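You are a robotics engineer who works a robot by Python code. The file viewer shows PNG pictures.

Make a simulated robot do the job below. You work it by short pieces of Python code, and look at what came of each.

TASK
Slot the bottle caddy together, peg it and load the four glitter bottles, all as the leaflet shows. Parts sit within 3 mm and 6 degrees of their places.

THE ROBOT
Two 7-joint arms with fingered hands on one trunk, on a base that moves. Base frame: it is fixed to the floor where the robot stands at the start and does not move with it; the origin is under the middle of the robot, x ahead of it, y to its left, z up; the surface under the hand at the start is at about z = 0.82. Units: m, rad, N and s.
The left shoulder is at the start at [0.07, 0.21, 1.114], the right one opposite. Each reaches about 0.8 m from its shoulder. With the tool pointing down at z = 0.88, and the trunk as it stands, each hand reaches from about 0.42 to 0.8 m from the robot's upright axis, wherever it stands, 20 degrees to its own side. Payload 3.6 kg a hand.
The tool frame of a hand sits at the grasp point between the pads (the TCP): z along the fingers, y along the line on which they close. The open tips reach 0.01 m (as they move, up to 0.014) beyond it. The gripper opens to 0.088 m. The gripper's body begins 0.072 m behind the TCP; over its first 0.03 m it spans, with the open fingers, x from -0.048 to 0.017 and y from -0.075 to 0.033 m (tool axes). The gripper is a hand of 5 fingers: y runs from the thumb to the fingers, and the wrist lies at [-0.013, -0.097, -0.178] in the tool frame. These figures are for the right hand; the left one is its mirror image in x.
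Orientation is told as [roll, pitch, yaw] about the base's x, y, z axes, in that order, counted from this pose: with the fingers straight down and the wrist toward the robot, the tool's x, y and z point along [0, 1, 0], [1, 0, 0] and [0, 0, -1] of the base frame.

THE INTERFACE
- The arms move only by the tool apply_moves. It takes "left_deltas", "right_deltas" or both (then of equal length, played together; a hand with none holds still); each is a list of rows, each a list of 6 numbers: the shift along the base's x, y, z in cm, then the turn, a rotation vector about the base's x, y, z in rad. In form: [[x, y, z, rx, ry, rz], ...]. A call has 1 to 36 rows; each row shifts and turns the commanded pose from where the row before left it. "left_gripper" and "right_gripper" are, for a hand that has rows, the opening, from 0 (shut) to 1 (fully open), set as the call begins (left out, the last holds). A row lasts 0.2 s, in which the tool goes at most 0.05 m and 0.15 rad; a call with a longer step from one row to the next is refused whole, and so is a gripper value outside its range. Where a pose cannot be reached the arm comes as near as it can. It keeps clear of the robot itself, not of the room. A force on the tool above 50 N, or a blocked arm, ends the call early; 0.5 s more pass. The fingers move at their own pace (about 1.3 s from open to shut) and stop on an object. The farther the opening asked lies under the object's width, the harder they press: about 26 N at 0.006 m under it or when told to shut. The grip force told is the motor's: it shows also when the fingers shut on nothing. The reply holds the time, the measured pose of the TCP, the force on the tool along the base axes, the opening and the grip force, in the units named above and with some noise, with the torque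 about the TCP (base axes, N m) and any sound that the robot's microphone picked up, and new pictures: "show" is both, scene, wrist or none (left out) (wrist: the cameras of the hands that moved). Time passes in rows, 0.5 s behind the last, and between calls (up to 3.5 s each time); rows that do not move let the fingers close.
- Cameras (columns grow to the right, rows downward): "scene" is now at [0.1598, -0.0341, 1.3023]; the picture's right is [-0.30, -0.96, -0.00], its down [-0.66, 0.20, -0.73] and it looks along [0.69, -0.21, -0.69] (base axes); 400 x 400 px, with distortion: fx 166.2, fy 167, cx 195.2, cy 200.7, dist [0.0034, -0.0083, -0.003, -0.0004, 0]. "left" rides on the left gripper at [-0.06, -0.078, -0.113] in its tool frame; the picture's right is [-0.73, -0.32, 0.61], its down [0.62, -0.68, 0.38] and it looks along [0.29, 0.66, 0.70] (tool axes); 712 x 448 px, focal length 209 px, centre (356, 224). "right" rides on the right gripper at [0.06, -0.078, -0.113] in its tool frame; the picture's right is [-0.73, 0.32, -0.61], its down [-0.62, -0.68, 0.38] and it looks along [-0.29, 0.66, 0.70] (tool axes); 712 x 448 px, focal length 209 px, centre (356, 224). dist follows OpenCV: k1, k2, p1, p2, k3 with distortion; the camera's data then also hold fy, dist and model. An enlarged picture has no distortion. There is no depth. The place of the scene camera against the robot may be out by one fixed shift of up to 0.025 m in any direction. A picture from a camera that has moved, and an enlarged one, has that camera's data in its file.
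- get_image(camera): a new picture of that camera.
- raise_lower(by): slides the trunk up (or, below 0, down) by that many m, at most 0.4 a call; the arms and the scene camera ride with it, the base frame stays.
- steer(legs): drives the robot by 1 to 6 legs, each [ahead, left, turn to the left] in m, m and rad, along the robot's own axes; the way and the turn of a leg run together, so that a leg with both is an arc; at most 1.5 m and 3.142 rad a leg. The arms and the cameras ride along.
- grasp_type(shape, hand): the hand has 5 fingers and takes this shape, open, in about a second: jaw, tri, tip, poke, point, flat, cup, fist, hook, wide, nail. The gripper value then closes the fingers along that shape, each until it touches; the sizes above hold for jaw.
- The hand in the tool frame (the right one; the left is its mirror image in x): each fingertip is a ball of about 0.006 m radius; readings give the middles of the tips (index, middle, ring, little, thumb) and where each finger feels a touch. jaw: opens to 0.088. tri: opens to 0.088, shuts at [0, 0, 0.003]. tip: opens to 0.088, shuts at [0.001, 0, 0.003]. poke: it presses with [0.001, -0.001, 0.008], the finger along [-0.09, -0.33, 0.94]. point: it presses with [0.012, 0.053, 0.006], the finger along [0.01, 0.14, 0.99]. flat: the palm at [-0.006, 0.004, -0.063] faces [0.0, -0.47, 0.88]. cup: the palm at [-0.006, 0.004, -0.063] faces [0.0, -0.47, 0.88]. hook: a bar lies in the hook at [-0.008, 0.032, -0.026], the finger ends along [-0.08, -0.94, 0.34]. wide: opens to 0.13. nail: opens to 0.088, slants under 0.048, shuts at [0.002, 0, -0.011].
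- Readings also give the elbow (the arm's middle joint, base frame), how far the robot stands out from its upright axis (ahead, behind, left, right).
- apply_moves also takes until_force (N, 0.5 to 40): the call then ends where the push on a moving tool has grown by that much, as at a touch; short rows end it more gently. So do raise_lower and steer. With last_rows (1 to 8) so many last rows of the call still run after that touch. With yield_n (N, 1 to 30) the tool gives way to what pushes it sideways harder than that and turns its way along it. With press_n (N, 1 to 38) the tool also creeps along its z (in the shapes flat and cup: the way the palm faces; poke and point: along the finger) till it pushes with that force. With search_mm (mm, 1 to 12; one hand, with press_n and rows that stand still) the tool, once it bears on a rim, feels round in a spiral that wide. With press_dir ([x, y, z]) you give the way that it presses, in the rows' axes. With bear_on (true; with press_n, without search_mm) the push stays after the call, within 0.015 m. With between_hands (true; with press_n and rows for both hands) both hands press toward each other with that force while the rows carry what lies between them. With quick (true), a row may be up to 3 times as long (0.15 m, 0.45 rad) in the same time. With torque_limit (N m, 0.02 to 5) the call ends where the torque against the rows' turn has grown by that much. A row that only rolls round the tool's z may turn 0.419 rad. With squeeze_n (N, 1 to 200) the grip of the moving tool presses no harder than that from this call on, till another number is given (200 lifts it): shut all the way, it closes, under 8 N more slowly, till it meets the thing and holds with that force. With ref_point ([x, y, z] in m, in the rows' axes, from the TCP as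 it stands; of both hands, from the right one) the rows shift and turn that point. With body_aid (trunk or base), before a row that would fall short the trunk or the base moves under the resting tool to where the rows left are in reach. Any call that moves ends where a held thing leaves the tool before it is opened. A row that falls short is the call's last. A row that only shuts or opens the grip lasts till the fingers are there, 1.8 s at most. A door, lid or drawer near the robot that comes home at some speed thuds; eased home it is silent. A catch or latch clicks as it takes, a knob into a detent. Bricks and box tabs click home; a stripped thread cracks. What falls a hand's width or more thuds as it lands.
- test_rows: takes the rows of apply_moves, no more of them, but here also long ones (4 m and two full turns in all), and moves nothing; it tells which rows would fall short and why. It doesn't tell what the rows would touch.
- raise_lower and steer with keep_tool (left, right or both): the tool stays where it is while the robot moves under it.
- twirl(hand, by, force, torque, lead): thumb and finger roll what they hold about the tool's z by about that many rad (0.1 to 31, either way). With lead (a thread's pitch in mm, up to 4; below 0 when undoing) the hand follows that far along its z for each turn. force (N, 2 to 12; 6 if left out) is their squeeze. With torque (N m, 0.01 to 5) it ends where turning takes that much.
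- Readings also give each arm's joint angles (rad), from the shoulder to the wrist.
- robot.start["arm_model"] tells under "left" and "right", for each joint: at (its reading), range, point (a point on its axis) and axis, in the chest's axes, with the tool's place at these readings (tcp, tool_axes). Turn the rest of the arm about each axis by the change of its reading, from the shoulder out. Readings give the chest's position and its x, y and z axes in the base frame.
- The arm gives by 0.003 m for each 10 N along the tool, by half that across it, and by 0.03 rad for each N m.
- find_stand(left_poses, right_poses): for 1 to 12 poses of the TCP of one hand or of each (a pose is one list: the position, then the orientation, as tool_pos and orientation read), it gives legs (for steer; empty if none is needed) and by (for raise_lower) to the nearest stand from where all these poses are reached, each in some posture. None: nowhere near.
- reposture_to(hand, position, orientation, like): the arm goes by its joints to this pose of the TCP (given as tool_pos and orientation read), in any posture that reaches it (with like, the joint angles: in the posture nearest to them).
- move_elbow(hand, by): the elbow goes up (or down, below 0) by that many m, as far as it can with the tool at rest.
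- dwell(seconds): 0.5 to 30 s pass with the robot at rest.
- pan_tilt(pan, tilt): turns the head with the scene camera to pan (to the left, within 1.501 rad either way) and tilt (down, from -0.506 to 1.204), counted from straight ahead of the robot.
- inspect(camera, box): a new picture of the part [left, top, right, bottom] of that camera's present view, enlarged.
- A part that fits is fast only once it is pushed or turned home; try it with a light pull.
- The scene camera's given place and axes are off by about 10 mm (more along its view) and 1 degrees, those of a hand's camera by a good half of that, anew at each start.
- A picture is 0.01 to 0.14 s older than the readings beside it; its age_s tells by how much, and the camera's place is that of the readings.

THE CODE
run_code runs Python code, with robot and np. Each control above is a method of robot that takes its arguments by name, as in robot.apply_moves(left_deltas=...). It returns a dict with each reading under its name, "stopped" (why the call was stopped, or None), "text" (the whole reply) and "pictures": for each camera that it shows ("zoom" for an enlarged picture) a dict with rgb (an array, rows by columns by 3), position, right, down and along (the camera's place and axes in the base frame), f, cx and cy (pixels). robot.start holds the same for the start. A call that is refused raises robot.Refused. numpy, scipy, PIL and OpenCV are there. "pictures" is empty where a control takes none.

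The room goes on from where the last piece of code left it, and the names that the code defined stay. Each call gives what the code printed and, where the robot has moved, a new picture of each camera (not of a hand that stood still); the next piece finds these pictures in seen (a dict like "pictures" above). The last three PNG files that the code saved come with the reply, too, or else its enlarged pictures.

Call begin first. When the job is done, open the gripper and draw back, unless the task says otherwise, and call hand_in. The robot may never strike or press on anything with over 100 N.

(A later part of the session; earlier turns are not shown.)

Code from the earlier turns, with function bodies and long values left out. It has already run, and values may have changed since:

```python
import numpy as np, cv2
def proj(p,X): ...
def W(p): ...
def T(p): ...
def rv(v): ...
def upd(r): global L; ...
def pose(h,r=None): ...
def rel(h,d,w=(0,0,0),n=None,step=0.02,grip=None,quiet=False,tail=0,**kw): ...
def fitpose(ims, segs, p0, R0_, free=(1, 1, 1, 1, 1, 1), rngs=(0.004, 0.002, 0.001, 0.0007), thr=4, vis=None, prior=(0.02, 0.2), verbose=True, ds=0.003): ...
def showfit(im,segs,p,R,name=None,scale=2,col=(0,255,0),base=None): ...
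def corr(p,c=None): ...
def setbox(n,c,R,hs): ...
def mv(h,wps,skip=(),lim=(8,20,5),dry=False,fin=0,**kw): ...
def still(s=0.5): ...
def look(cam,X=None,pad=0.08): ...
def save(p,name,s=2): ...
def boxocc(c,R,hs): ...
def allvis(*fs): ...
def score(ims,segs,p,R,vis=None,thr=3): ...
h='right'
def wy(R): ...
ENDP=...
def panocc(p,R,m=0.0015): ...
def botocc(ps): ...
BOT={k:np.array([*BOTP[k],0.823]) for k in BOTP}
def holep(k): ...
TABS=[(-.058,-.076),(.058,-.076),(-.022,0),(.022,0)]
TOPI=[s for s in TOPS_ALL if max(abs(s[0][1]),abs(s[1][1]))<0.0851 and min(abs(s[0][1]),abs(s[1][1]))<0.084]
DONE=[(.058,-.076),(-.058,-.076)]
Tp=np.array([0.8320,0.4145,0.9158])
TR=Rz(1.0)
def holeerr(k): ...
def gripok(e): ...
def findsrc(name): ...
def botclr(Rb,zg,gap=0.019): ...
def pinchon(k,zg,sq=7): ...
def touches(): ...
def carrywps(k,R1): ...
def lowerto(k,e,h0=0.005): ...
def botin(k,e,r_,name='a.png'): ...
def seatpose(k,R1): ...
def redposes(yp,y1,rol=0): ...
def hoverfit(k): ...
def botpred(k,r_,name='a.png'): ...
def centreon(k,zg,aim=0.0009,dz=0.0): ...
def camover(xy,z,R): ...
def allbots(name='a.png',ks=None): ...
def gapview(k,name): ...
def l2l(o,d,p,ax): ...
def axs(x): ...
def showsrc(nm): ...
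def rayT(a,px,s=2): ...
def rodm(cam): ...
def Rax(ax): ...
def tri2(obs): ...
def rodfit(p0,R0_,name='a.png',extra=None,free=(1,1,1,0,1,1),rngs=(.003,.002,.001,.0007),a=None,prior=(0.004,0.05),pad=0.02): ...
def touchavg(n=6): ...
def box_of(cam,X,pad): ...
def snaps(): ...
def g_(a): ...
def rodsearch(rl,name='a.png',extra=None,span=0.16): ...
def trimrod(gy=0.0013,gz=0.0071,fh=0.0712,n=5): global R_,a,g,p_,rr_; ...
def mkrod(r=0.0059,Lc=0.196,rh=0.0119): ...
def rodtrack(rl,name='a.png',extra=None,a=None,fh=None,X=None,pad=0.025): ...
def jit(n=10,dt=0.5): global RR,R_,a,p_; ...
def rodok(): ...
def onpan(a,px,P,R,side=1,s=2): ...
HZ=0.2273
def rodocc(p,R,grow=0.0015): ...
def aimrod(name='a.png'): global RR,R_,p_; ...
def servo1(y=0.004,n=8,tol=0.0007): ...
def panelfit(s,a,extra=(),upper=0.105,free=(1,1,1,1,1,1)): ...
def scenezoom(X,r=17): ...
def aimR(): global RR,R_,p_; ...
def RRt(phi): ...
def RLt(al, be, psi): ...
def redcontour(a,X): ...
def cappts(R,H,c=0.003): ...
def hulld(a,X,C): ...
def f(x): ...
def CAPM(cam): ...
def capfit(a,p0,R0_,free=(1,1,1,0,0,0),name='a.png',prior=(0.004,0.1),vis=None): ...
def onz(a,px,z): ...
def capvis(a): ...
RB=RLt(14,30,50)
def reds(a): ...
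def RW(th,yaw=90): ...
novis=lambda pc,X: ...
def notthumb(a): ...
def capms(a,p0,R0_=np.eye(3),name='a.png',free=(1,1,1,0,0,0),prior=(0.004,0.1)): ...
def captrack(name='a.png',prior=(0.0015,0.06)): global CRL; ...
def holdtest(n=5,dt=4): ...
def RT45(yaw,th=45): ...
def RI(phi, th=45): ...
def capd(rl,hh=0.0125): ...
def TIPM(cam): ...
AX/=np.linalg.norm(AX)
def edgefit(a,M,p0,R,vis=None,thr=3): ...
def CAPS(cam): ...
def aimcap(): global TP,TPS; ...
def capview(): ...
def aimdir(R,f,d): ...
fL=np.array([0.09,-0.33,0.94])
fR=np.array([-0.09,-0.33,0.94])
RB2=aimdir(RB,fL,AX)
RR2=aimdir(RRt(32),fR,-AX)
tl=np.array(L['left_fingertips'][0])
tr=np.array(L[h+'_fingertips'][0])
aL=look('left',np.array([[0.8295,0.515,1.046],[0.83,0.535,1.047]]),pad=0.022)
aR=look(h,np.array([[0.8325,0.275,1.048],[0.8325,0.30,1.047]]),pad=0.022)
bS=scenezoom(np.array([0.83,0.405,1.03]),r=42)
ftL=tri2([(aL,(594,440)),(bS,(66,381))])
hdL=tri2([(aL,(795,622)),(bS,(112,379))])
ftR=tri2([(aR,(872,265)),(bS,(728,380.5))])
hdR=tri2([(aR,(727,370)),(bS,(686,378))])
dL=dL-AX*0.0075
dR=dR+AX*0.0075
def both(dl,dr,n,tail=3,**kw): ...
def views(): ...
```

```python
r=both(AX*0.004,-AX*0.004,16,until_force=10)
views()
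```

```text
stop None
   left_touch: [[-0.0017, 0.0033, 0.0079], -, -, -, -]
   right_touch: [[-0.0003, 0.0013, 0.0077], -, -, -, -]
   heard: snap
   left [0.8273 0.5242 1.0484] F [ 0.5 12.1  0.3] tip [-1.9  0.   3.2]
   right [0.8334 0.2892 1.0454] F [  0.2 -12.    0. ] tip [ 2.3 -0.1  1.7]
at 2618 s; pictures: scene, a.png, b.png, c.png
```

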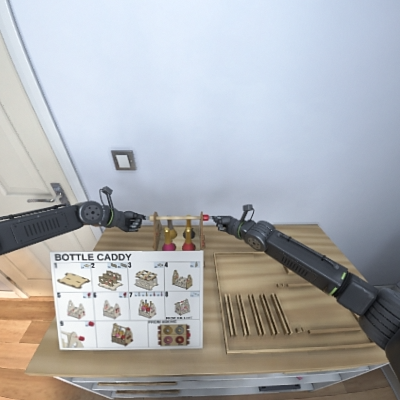

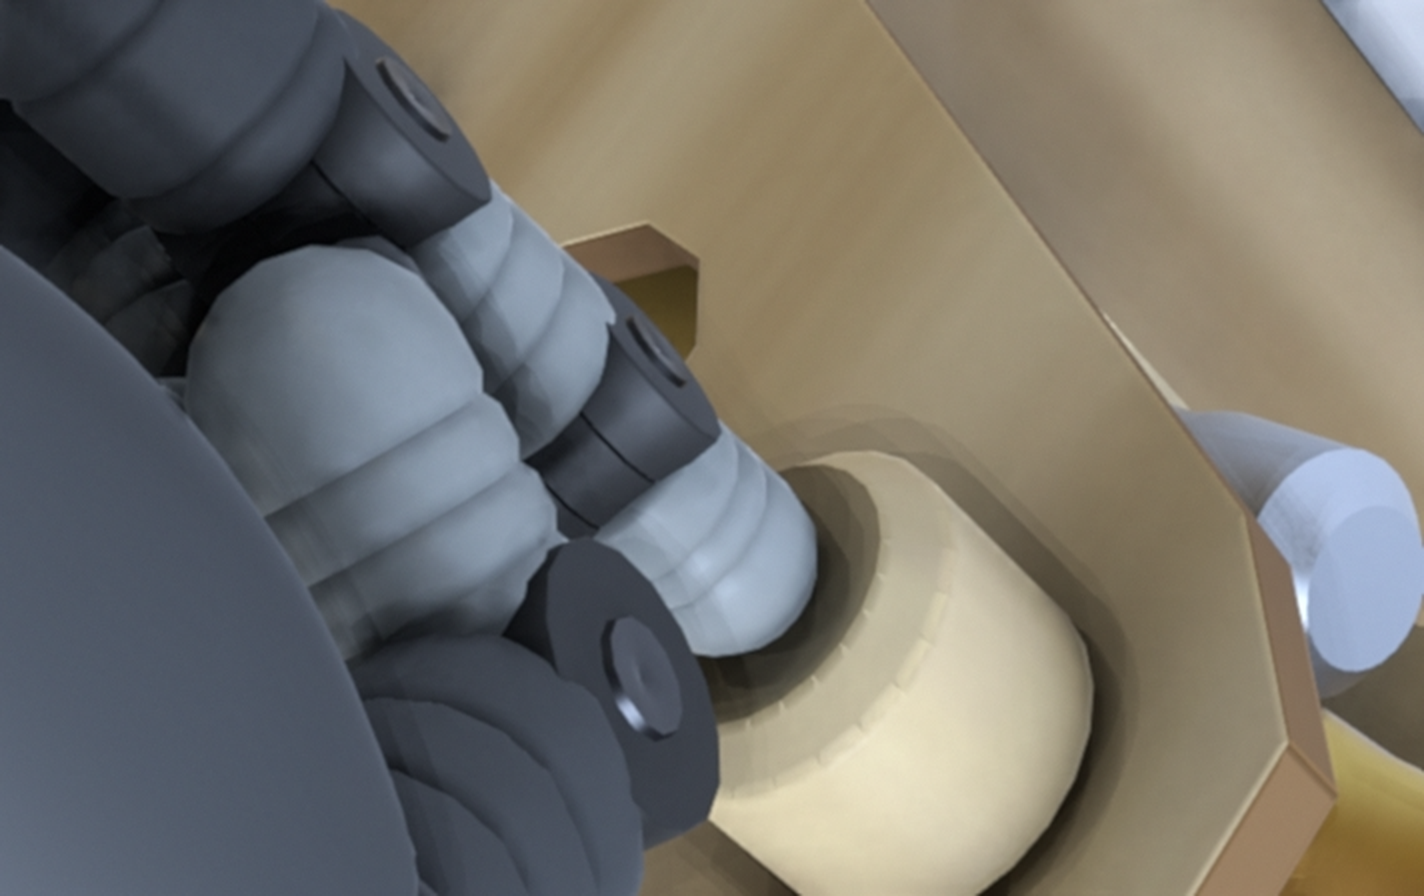

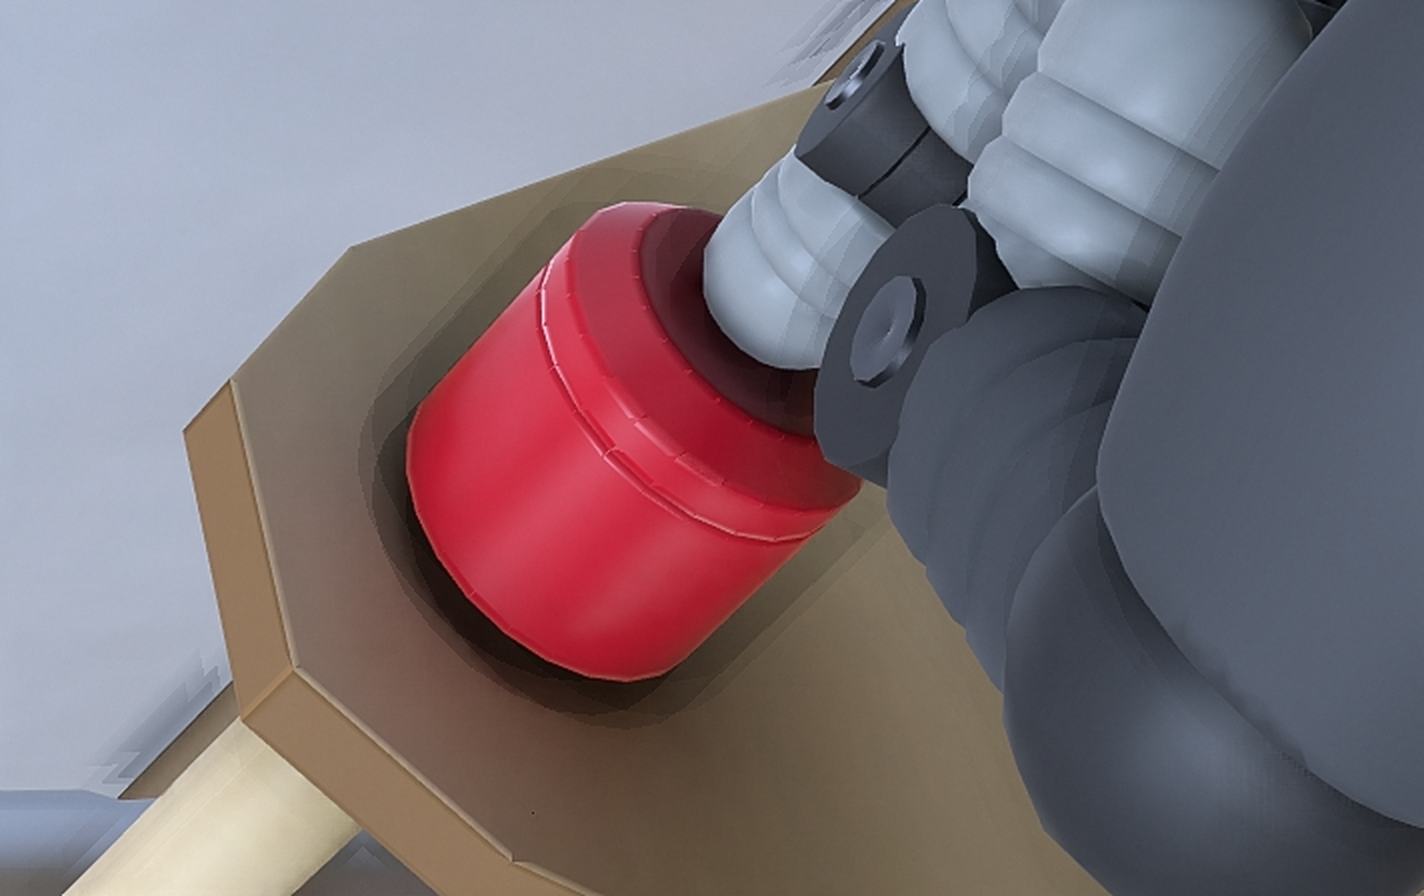

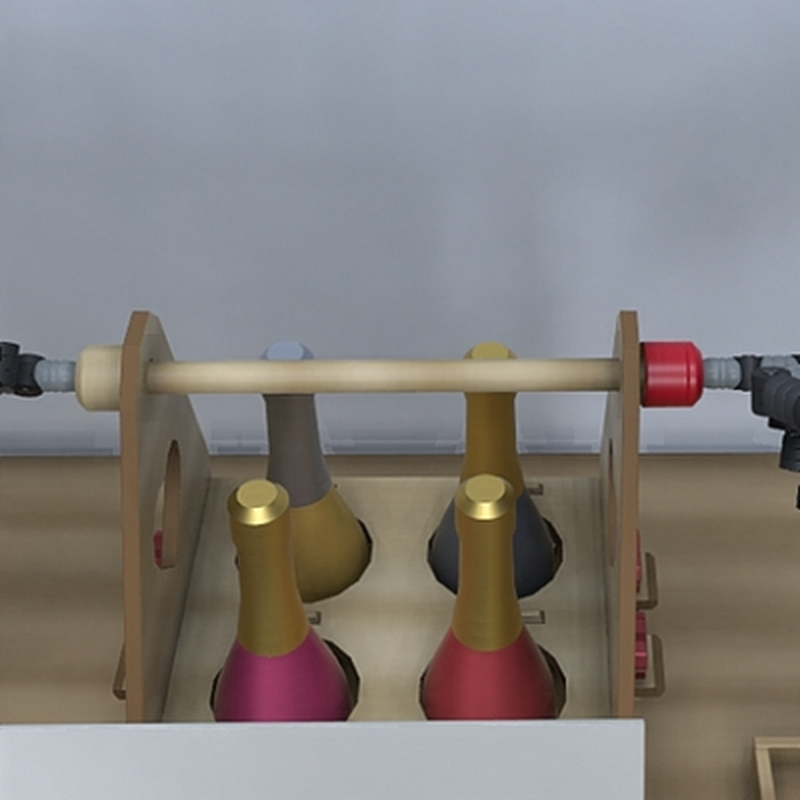

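```python
def span(name=None):
    b=scenezoom(np.array([0.83,0.405,1.046]),r=36); 
    if name: save(b,name)
    return b
b0=scenezoom(np.array([0.832,0.305,1.047]),r=11); save(b0,'a.png')
r=both(AX*0.0018,-AX*0.0018,8,until_force=5)
b1=scenezoom(np.array([0.832,0.305,1.047]),r=11); save(b1,'b.png')
r=both(-AX*0.012,AX*0.012,16)
save(scenezoom(np.array([0.83,0.405,1.03]),r=38),'c.png')
```

```text
stop None
   left_touch: [[-0.0024, 0.0009, 0.0078], -, -, -, -]
   right_touch: [[0.0002, 0.0026, 0.0075], -, -, -, -]
   left [0.8261 0.5243 1.0477] F [ 0.3 12.9  0.3] tip [-2.4 -1.   2.2]
   right [0.8328 0.2909 1.0452] F [ -0.1 -12.5   0.2] tip [2.6 0.7 3.3]
stop None
   left [0.8258 0.5312 1.0481] F [-0.2  0.3 -0. ] tip [-2.2 -0.8  2.8]
   right [0.8318 0.2828 1.0455] F [ 0.2 -0.1 -0.4] tip [ 1.5 -0.7  3. ]
at 2624 s; pictures: scene, right, left, a.png, b.png, c.png
```

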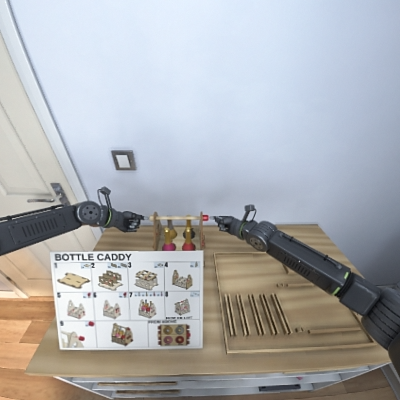

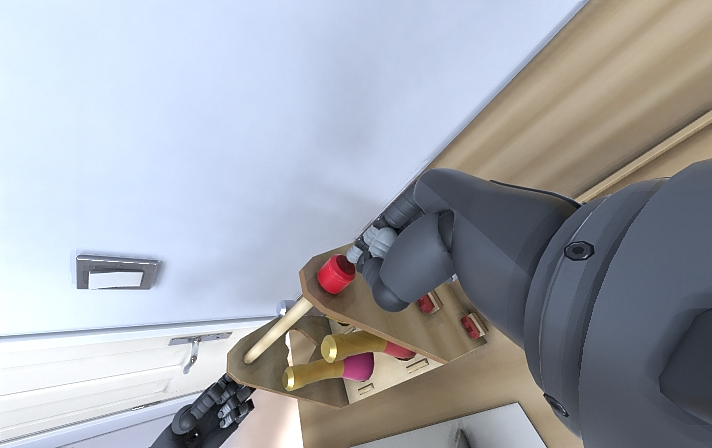

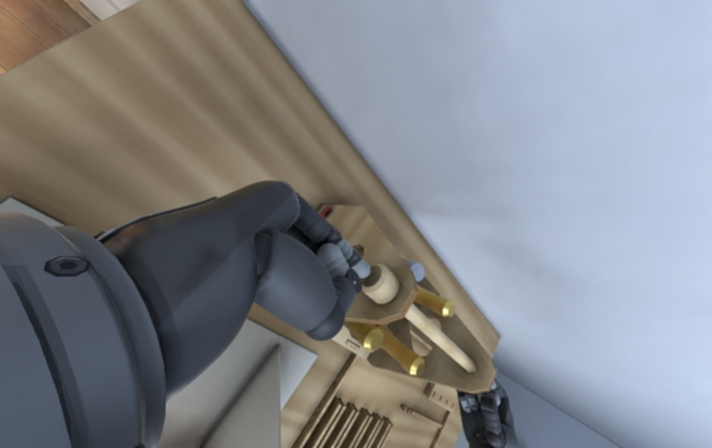

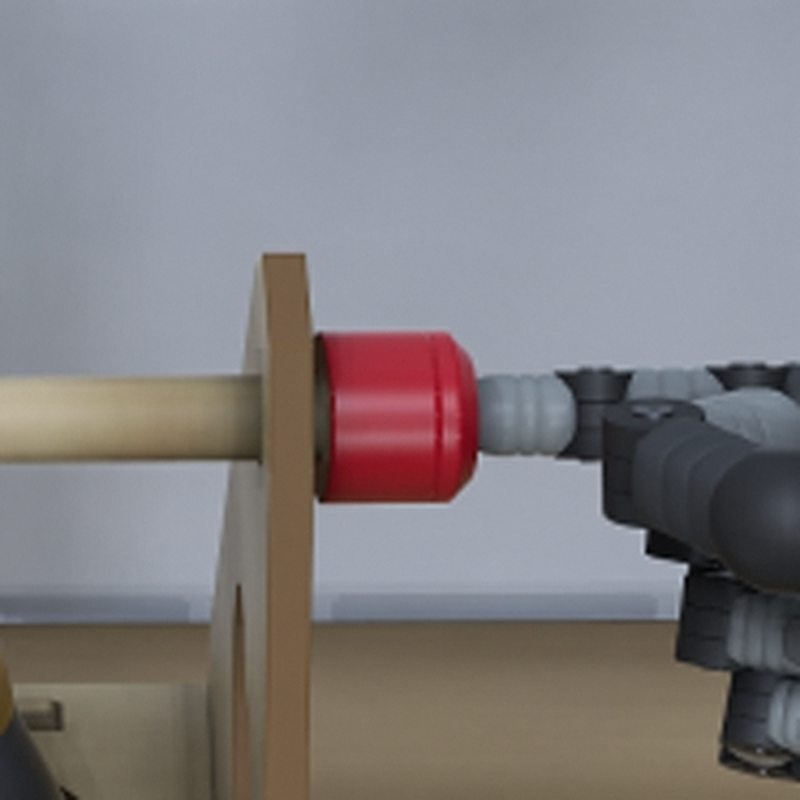

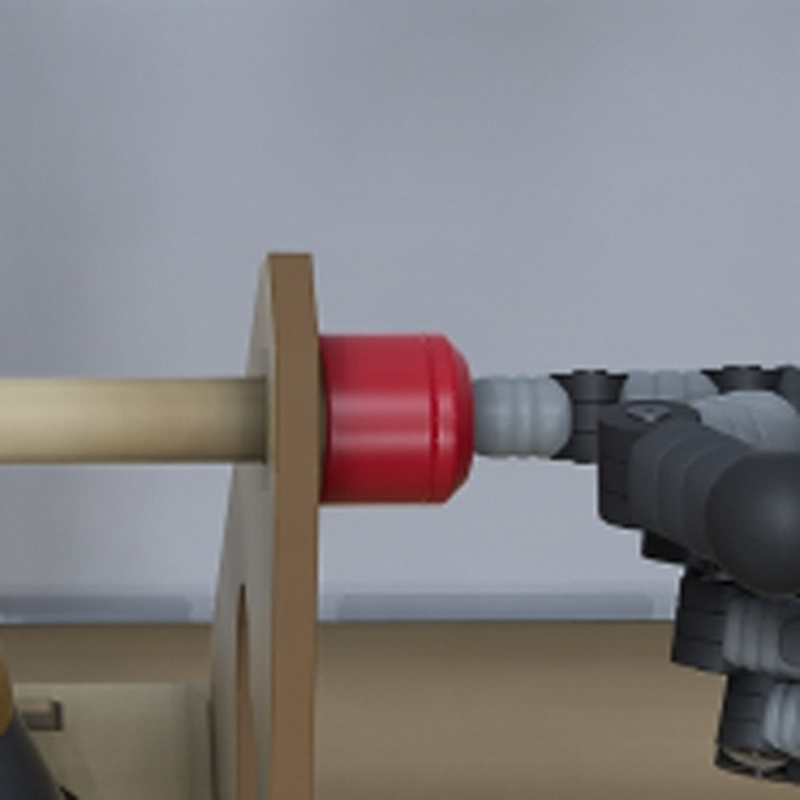

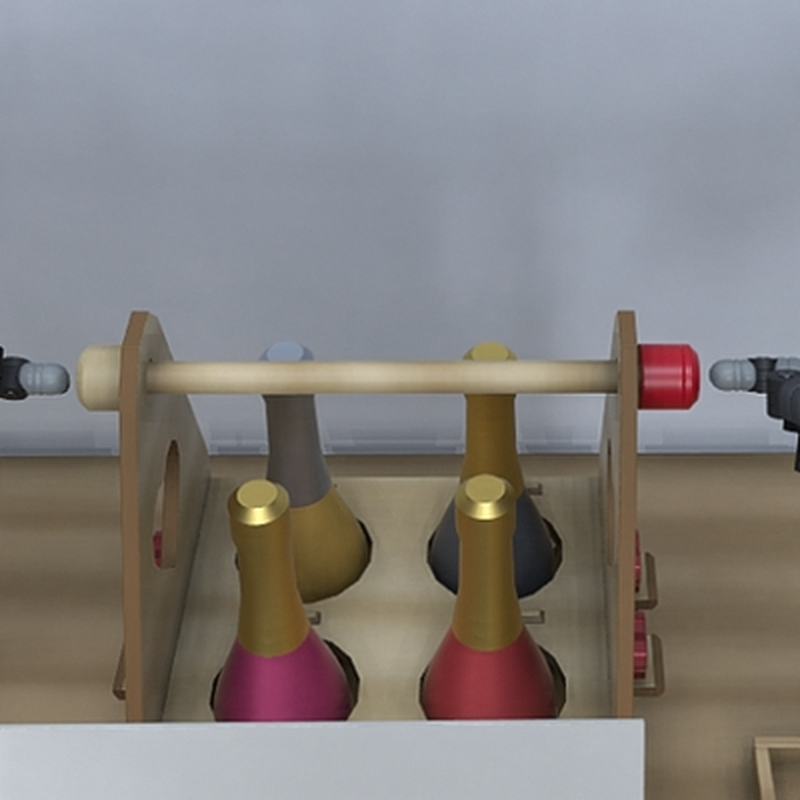

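```python
def ends(b):
    # head end and cap end along the rod's row, in mm (scene zoom, plane u=0.831)
    im=b['rgb'].astype(float); q=proj(corr(b),W(np.array([0.831,0.405,1.046])))[0]; return q
r=both(AX*0.0105,-AX*0.0105,14,tail=2,until_force=14)
save(span(),'a.png')
r=both(AX*0.0035,-AX*0.0035,14,until_force=8)
save(span(),'b.png')
```

```text
stop None
   left_touch: [[-0.0006, 0.0029, 0.0086], -, -, -, -]
   right_touch: [[0.0026, 0.003, 0.0077], -, -, -, -]
   left [0.8274 0.5244 1.0492] F [-0.5  9.7 -0. ] tip [-1.8  1.   2.6]
   right [0.8325 0.2887 1.0465] F [ 0.3 -9.2  1.6] tip [2.  0.8 2.9]
stop None
   left_touch: [[-0.0016, 0.0038, 0.0083], -, -, -, -]
   right_touch: [[0.0004, 0.002, 0.008], -, -, -, -]
   left [0.8252 0.5223 1.0482] F [-0.3 16.1 -0. ] tip [-1.8  1.   2.6]
   right [0.8322 0.2896 1.0456] F [  1.  -15.7   1. ] tip [ 2.  -0.3  3.3]
at 2632 s; pictures: scene, right, left, a.png, b.png
```

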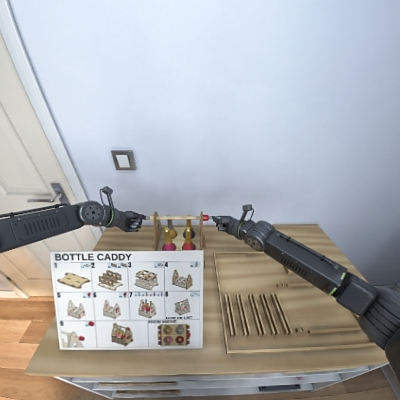

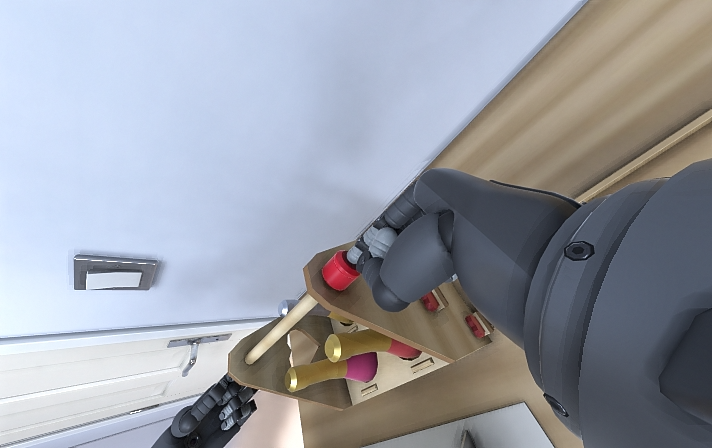

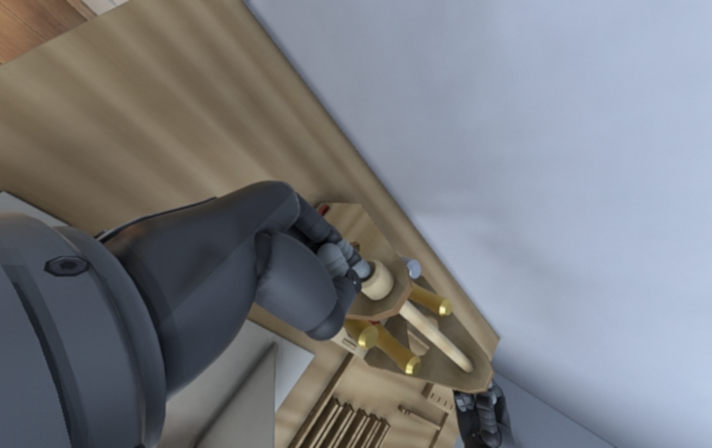

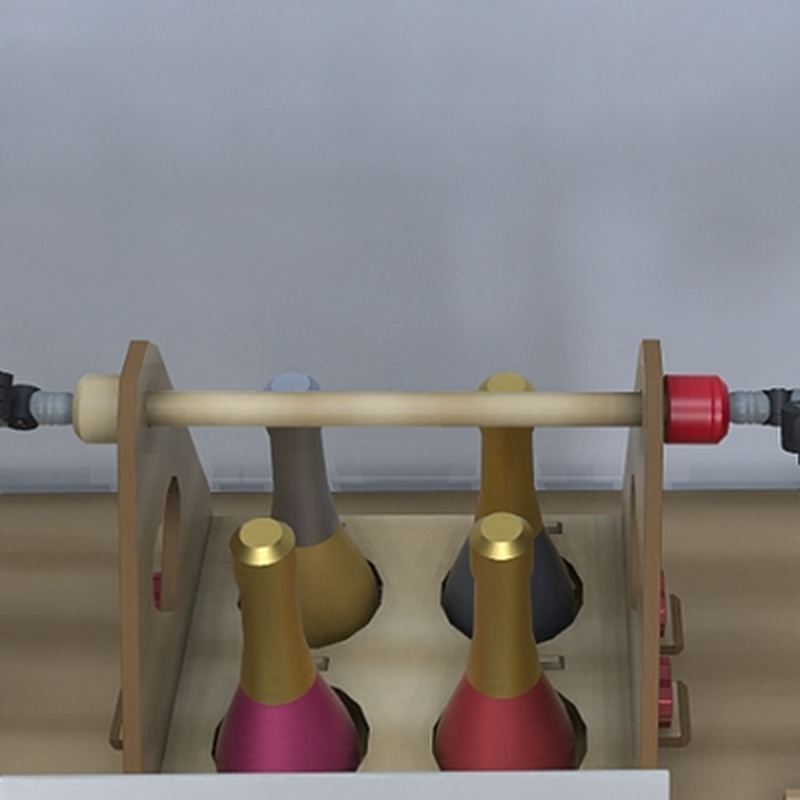

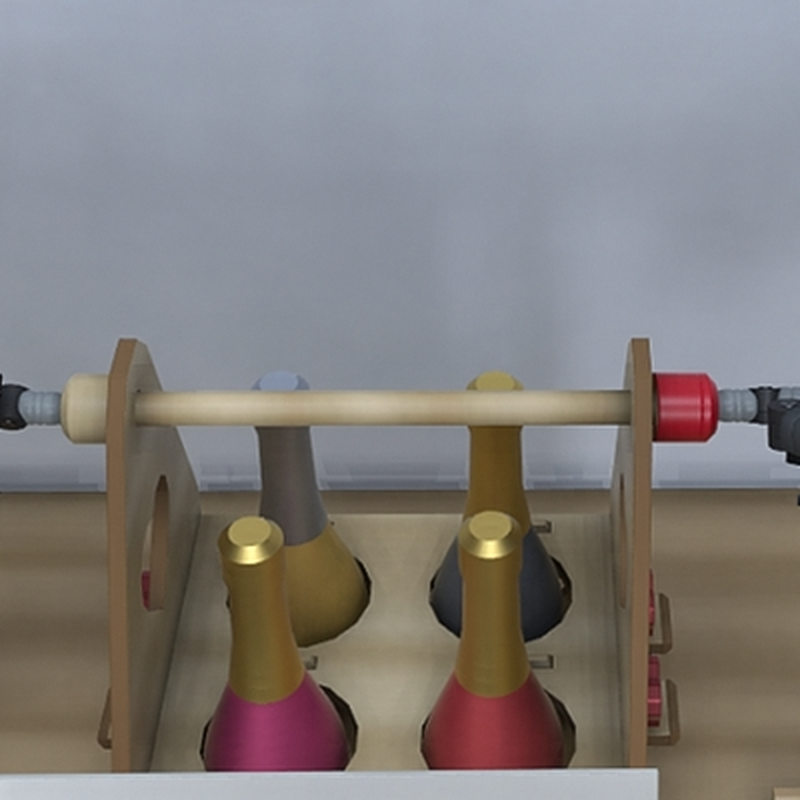

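```python
r=both(-AX*0.016,AX*0.016,16)
for n in['topfit','panstate','allbots','tabfit','gapview','corr']: showsrc(n)
print(Tp,wy(TR))
```

```text
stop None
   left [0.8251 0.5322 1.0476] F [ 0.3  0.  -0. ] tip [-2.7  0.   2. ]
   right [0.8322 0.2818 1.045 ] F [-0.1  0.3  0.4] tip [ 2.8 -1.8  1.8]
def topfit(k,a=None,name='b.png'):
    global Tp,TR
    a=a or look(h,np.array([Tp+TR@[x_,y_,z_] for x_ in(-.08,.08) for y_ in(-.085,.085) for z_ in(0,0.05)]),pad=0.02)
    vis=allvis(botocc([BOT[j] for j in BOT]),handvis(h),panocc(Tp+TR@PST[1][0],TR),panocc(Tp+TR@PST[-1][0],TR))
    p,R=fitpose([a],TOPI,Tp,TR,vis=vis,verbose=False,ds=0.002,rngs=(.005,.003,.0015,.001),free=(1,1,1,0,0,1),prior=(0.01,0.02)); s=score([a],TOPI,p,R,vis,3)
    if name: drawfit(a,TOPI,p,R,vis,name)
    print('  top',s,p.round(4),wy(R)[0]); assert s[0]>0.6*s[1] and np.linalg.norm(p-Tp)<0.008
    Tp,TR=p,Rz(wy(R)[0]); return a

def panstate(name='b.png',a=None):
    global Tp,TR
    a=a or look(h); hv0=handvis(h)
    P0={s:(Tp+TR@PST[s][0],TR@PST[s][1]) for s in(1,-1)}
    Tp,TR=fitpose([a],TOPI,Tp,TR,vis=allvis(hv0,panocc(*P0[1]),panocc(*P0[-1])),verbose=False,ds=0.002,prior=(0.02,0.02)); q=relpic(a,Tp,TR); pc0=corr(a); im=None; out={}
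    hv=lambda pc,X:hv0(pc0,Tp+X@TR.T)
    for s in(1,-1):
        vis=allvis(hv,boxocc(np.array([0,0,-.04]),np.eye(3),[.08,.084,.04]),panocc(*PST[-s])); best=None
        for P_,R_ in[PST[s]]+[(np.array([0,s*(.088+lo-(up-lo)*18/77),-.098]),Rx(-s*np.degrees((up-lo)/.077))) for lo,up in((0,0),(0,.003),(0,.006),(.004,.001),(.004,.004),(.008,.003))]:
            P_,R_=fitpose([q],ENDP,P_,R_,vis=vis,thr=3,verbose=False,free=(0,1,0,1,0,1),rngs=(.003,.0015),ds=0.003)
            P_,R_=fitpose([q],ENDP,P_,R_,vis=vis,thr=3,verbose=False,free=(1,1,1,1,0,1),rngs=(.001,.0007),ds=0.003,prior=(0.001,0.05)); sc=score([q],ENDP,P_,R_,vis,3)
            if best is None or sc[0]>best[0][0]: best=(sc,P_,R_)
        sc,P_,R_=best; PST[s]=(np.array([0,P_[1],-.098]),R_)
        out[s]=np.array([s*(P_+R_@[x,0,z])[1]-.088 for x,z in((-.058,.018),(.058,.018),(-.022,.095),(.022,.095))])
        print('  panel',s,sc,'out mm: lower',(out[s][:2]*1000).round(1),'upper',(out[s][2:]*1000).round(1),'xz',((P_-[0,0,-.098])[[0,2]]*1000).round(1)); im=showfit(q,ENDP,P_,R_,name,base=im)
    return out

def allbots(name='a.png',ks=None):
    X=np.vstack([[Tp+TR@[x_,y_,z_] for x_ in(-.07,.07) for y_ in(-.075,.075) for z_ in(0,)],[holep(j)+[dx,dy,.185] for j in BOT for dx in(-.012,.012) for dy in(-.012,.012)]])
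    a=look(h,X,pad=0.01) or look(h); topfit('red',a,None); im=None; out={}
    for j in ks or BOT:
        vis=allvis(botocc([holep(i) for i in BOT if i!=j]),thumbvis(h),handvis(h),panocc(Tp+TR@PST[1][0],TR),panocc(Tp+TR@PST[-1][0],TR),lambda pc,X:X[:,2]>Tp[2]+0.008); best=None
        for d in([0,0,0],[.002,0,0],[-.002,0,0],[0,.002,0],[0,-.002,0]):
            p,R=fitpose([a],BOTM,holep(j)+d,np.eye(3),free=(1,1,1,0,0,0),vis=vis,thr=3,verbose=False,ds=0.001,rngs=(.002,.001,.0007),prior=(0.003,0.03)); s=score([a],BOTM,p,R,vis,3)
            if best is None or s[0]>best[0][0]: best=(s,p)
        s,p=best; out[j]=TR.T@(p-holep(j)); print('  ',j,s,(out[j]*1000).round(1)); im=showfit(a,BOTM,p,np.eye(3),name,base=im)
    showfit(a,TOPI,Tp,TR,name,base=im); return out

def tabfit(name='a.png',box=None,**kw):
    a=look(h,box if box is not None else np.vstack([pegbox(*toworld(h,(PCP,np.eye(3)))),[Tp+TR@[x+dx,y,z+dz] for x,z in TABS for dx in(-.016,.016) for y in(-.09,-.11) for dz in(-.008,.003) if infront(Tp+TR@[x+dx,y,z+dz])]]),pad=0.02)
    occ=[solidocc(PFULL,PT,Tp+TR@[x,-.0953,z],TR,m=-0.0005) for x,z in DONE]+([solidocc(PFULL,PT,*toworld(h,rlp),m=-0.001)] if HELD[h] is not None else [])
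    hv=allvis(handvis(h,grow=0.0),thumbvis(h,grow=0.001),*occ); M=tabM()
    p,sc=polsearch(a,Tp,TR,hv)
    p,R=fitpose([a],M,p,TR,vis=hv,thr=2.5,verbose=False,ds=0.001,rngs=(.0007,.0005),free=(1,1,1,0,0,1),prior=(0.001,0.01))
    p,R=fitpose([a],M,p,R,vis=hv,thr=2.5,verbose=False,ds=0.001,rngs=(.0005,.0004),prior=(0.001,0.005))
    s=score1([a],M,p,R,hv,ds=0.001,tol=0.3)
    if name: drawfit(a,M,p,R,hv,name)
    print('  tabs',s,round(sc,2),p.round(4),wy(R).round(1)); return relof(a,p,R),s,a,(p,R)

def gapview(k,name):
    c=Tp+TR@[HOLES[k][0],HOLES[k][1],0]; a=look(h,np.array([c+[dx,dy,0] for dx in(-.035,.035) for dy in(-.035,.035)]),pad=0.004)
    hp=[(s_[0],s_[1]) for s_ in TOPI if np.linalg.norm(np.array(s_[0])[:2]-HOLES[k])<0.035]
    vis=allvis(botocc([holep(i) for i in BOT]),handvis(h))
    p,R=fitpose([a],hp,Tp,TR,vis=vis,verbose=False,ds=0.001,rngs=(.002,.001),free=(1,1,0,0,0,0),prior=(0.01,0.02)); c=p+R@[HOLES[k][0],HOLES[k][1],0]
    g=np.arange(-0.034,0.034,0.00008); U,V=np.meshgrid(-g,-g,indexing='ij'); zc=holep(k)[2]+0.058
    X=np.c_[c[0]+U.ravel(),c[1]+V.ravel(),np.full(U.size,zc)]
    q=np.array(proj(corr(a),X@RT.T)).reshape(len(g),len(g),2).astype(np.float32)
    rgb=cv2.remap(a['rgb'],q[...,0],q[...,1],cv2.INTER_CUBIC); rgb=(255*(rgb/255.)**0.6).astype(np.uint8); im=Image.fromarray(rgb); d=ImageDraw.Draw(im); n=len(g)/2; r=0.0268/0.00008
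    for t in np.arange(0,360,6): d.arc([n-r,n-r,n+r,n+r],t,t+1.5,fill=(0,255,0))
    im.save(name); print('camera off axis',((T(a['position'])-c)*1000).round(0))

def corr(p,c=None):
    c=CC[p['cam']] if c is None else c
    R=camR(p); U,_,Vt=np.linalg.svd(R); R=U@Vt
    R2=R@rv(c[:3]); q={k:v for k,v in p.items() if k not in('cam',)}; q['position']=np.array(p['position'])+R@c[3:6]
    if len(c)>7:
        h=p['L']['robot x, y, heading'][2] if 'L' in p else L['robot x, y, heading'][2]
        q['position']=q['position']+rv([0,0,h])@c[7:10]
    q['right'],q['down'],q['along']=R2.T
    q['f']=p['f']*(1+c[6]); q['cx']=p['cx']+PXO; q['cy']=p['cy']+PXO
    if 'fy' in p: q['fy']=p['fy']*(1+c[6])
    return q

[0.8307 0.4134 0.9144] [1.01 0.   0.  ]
at 2636 s; pictures: scene, right, left
```

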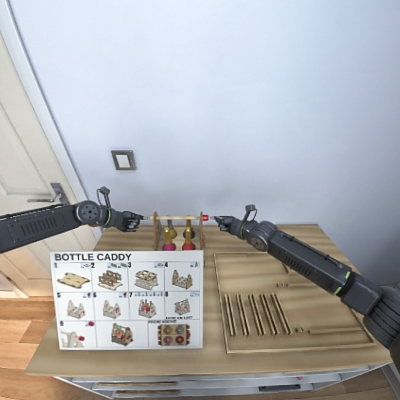

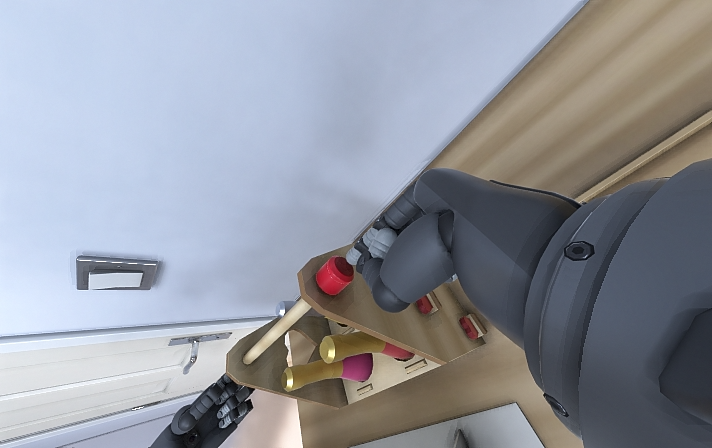

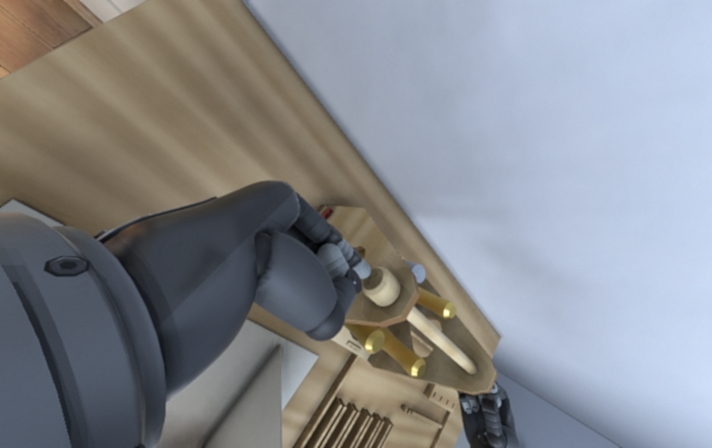

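```python
def leanfit(a,name='a.png',extra=(),tilt=True):
    global Tp,TR,LEAN
    P0={s:(Tp+TR@[0,s*0.088,-0.098],TR) for s in(1,-1)}
    rodo=lambda pc,X:boxocc(Tp+[0,0,0.131],TR,[0.007,0.11,0.007])(pc,X)
    vis=allvis(botocc([holep(j) for j in BOT]),panocc(*P0[1]),panocc(*P0[-1]),rodo,*extra); best=None
    for d in([0,0,0],[0,.003,0],[0,-.003,0],[0,-.006,0],[.004,0,0],[-.004,0,0],[.004,-.003,0],[-.004,-.003,0]):
        p,R=fitpose([a],TOPI,Tp+d,TR,vis=vis,verbose=False,ds=0.001,thr=3,rngs=(.004,.002,.001,.0007),free=(1,1,1,0,0,1),prior=(0.01,0.02)); s=score([a],TOPI,p,R,vis,3)
        if best is None or s[0]>best[0][0]: best=(s,p,R)
    s,p,R=best; print(' shelf',s,p.round(4),wy(R).round(2)); im=showfit(a,TOPI,p,R,name); out={}
    for sd in(1,-1):
        v2=allvis(lambda pc,X:X[:,2]>p[2]+0.003,botocc([holep(j) for j in BOT]),*extra); best=None
        for ln in(0,-.002,-.004,.002,.004,-.006):
            Rg=R@rv([-ln/0.17,0,0]); Pg=p+R@[0,sd*0.088-ln*0.057/0.17,-0.098]
            P,Rr=fitpose([a],ENDP,Pg,Rg,vis=v2,thr=3,verbose=False,ds=0.001,rngs=(.002,.001,.0007),prior=(0.001,0.02)); sc=score([a],ENDP,P,Rr,v2,3)
            if best is None or sc[0]>best[0][0]: best=(sc,P,Rr)
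        sc,P,Rr=best; f=lambda z:(R.T@(P+Rr@[0,0,z]-p)-[0,sd*0.088,z-0.098])*1000
        print('  panel',sd,sc,'offset at shelf',f(0.098).round(1),'at rod',f(HZ).round(1)); out[sd]=f(HZ)[1]; im=showfit(a,ENDP,P,Rr,name,base=im)
    LEAN=(p,R); return out
leafo=lambda pc,X:boxocc(np.array([0.652,0.53,0.95]),np.eye(3),[0.002,0.21,0.133])(pc,X)
b=scenezoom(np.array([0.83,0.41,0.985]),r=33)
print(leanfit(b,extra=(leafo,)))
```

```text
shelf (75, 76) [0.8308 0.4121 0.9153] [1.12 0.   0.  ]
  panel 1 (155, 206) offset at shelf [ 0.7 -0.  -2.1] at rod [ 2.5 -1.9 -2.1]
  panel -1 (147, 209) offset at shelf [-0.2  0.1  0.4] at rod [-1.3 -0.   0.4]
{1: np.float64(-1.9354231624298113), -1: np.float64(-0.030338167685425854)}
at 2636 s; pictures: a.png
```

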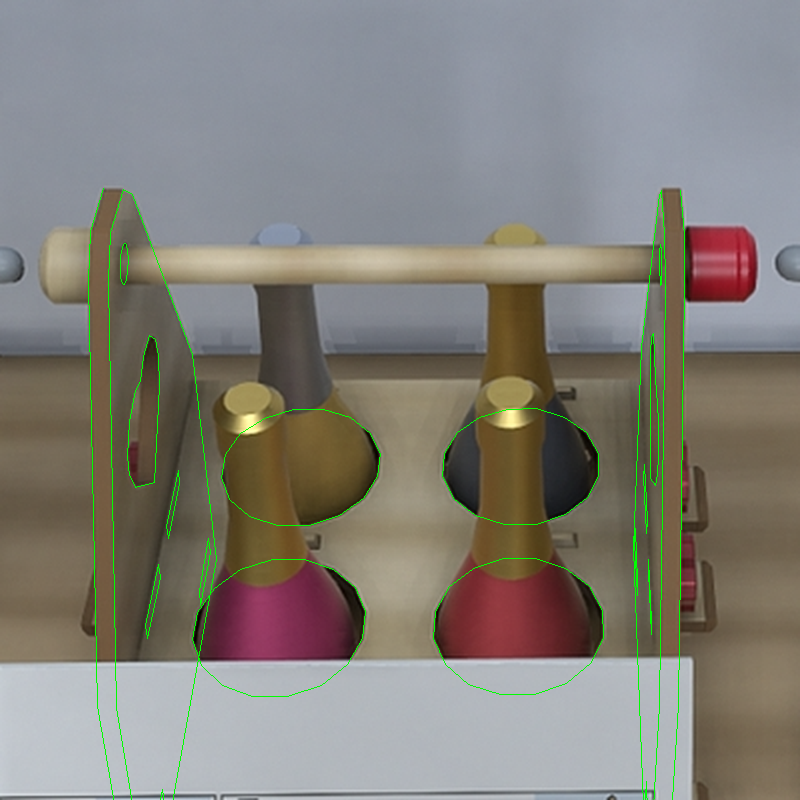

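```python
r=both(-AX*0.04+[0,0,0.01],AX*0.04,6,tail=1)
setbox('cap',[0.8325,0.309,1.047],np.eye(3),np.array([0.012,0.012,0.012])); setbox('head',[0.829,0.511,1.046],np.eye(3),np.array([0.012,0.011,0.012]))
print(TABS,DONE if 'DONE' in globals() else None)
# right side pegs
mv(h,[(np.array([0.82,0.20,1.0]),RI(15,40)),(np.array([0.835,0.19,0.90]),RI(5,25))])
still(0.5)
X=np.array([Tp+TR@[x+dx,-0.097,z+dz] for x,z in TABS for dx in(-.014,.014) for dz in(-.016,.022)])
aR=look(h,X,pad=0.006); save(aR,'a.png')
X=np.array([Tp+TR@[x+dx,0.097,z+dz] for x,z in TABS for dx in(-.014,.014) for dz in(-.016,.022)])
mv('left',(np.array([0.83,0.62,1.07]),RB2))
still(0.5); aL=look('left',X,pad=0.006); save(aL,'b.png')
```

```text
stop None
   left [0.8253 0.572  1.0595] F [ 0.4 -0.4 -0.1] tip [-2.7  0.   2. ]
   right [0.8345 0.2409 1.0466] F [0.3 0.8 0.4] tip [ 2.8 -1.8  1.8]
[(-0.058, -0.076), (0.058, -0.076), (-0.022, 0), (0.022, 0)] [(0.058, -0.076), (-0.058, -0.076), (0.022, 0), (-0.022, 0)]
check {'hand': (32, 'tray', 41), 'arm': (95, 'block'), 'held': (999,), 'margin': 0.51, 'err': 0.0002, 'q': array([ 0.85,  0.39, -0.82,  0.54,  2.24, -0.81, -0.33])} 
t=2640.1 stop=None baseT=(0.175,0.347,-0.5) chest_z=1.2717
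 right: p=[0.8357 0.1907 0.8996] ypr=[ 0.2  5.  65.1] F=[-0.3 -0.3 -0.3] M=[-0.03  0.01 -0.01] gap=0.0001 gf=0.0 el=[0.471 0.038 1.092] q=[ 0.84  0.39 -0.8   0.55  2.22 -0.82 -0.33]
  | stops so far: 1
  arm clear (96, 'block')
check {'hand': (46, 'head', 42), 'arm': (61, 'leaf'), 'held': (999,), 'margin': 0.64, 'err': 0.0002, 'q': array([ 1.44,  0.98, -1.66,  1.24,  2.22, -0.69,  1.38])} 
t=2641.6 stop=None baseT=(0.175,0.347,-0.5) chest_z=1.2717
 left: p=[0.8293 0.6184 1.0703] ypr=[ 33.4  53.  -68.6] F=[ 0.5 -0.6  0.8] M=[-0.05  0.04  0.02] gap=0.0 gf=0.0 el=[0.434 0.796 1.242] q=[ 1.42  0.98 -1.63  1.24  2.22 -0.7   1.38]
  | stops so far: 1
  arm clear (68, 'leaf')
at 2642 s; pictures: scene, right, left, a.png, b.png
```

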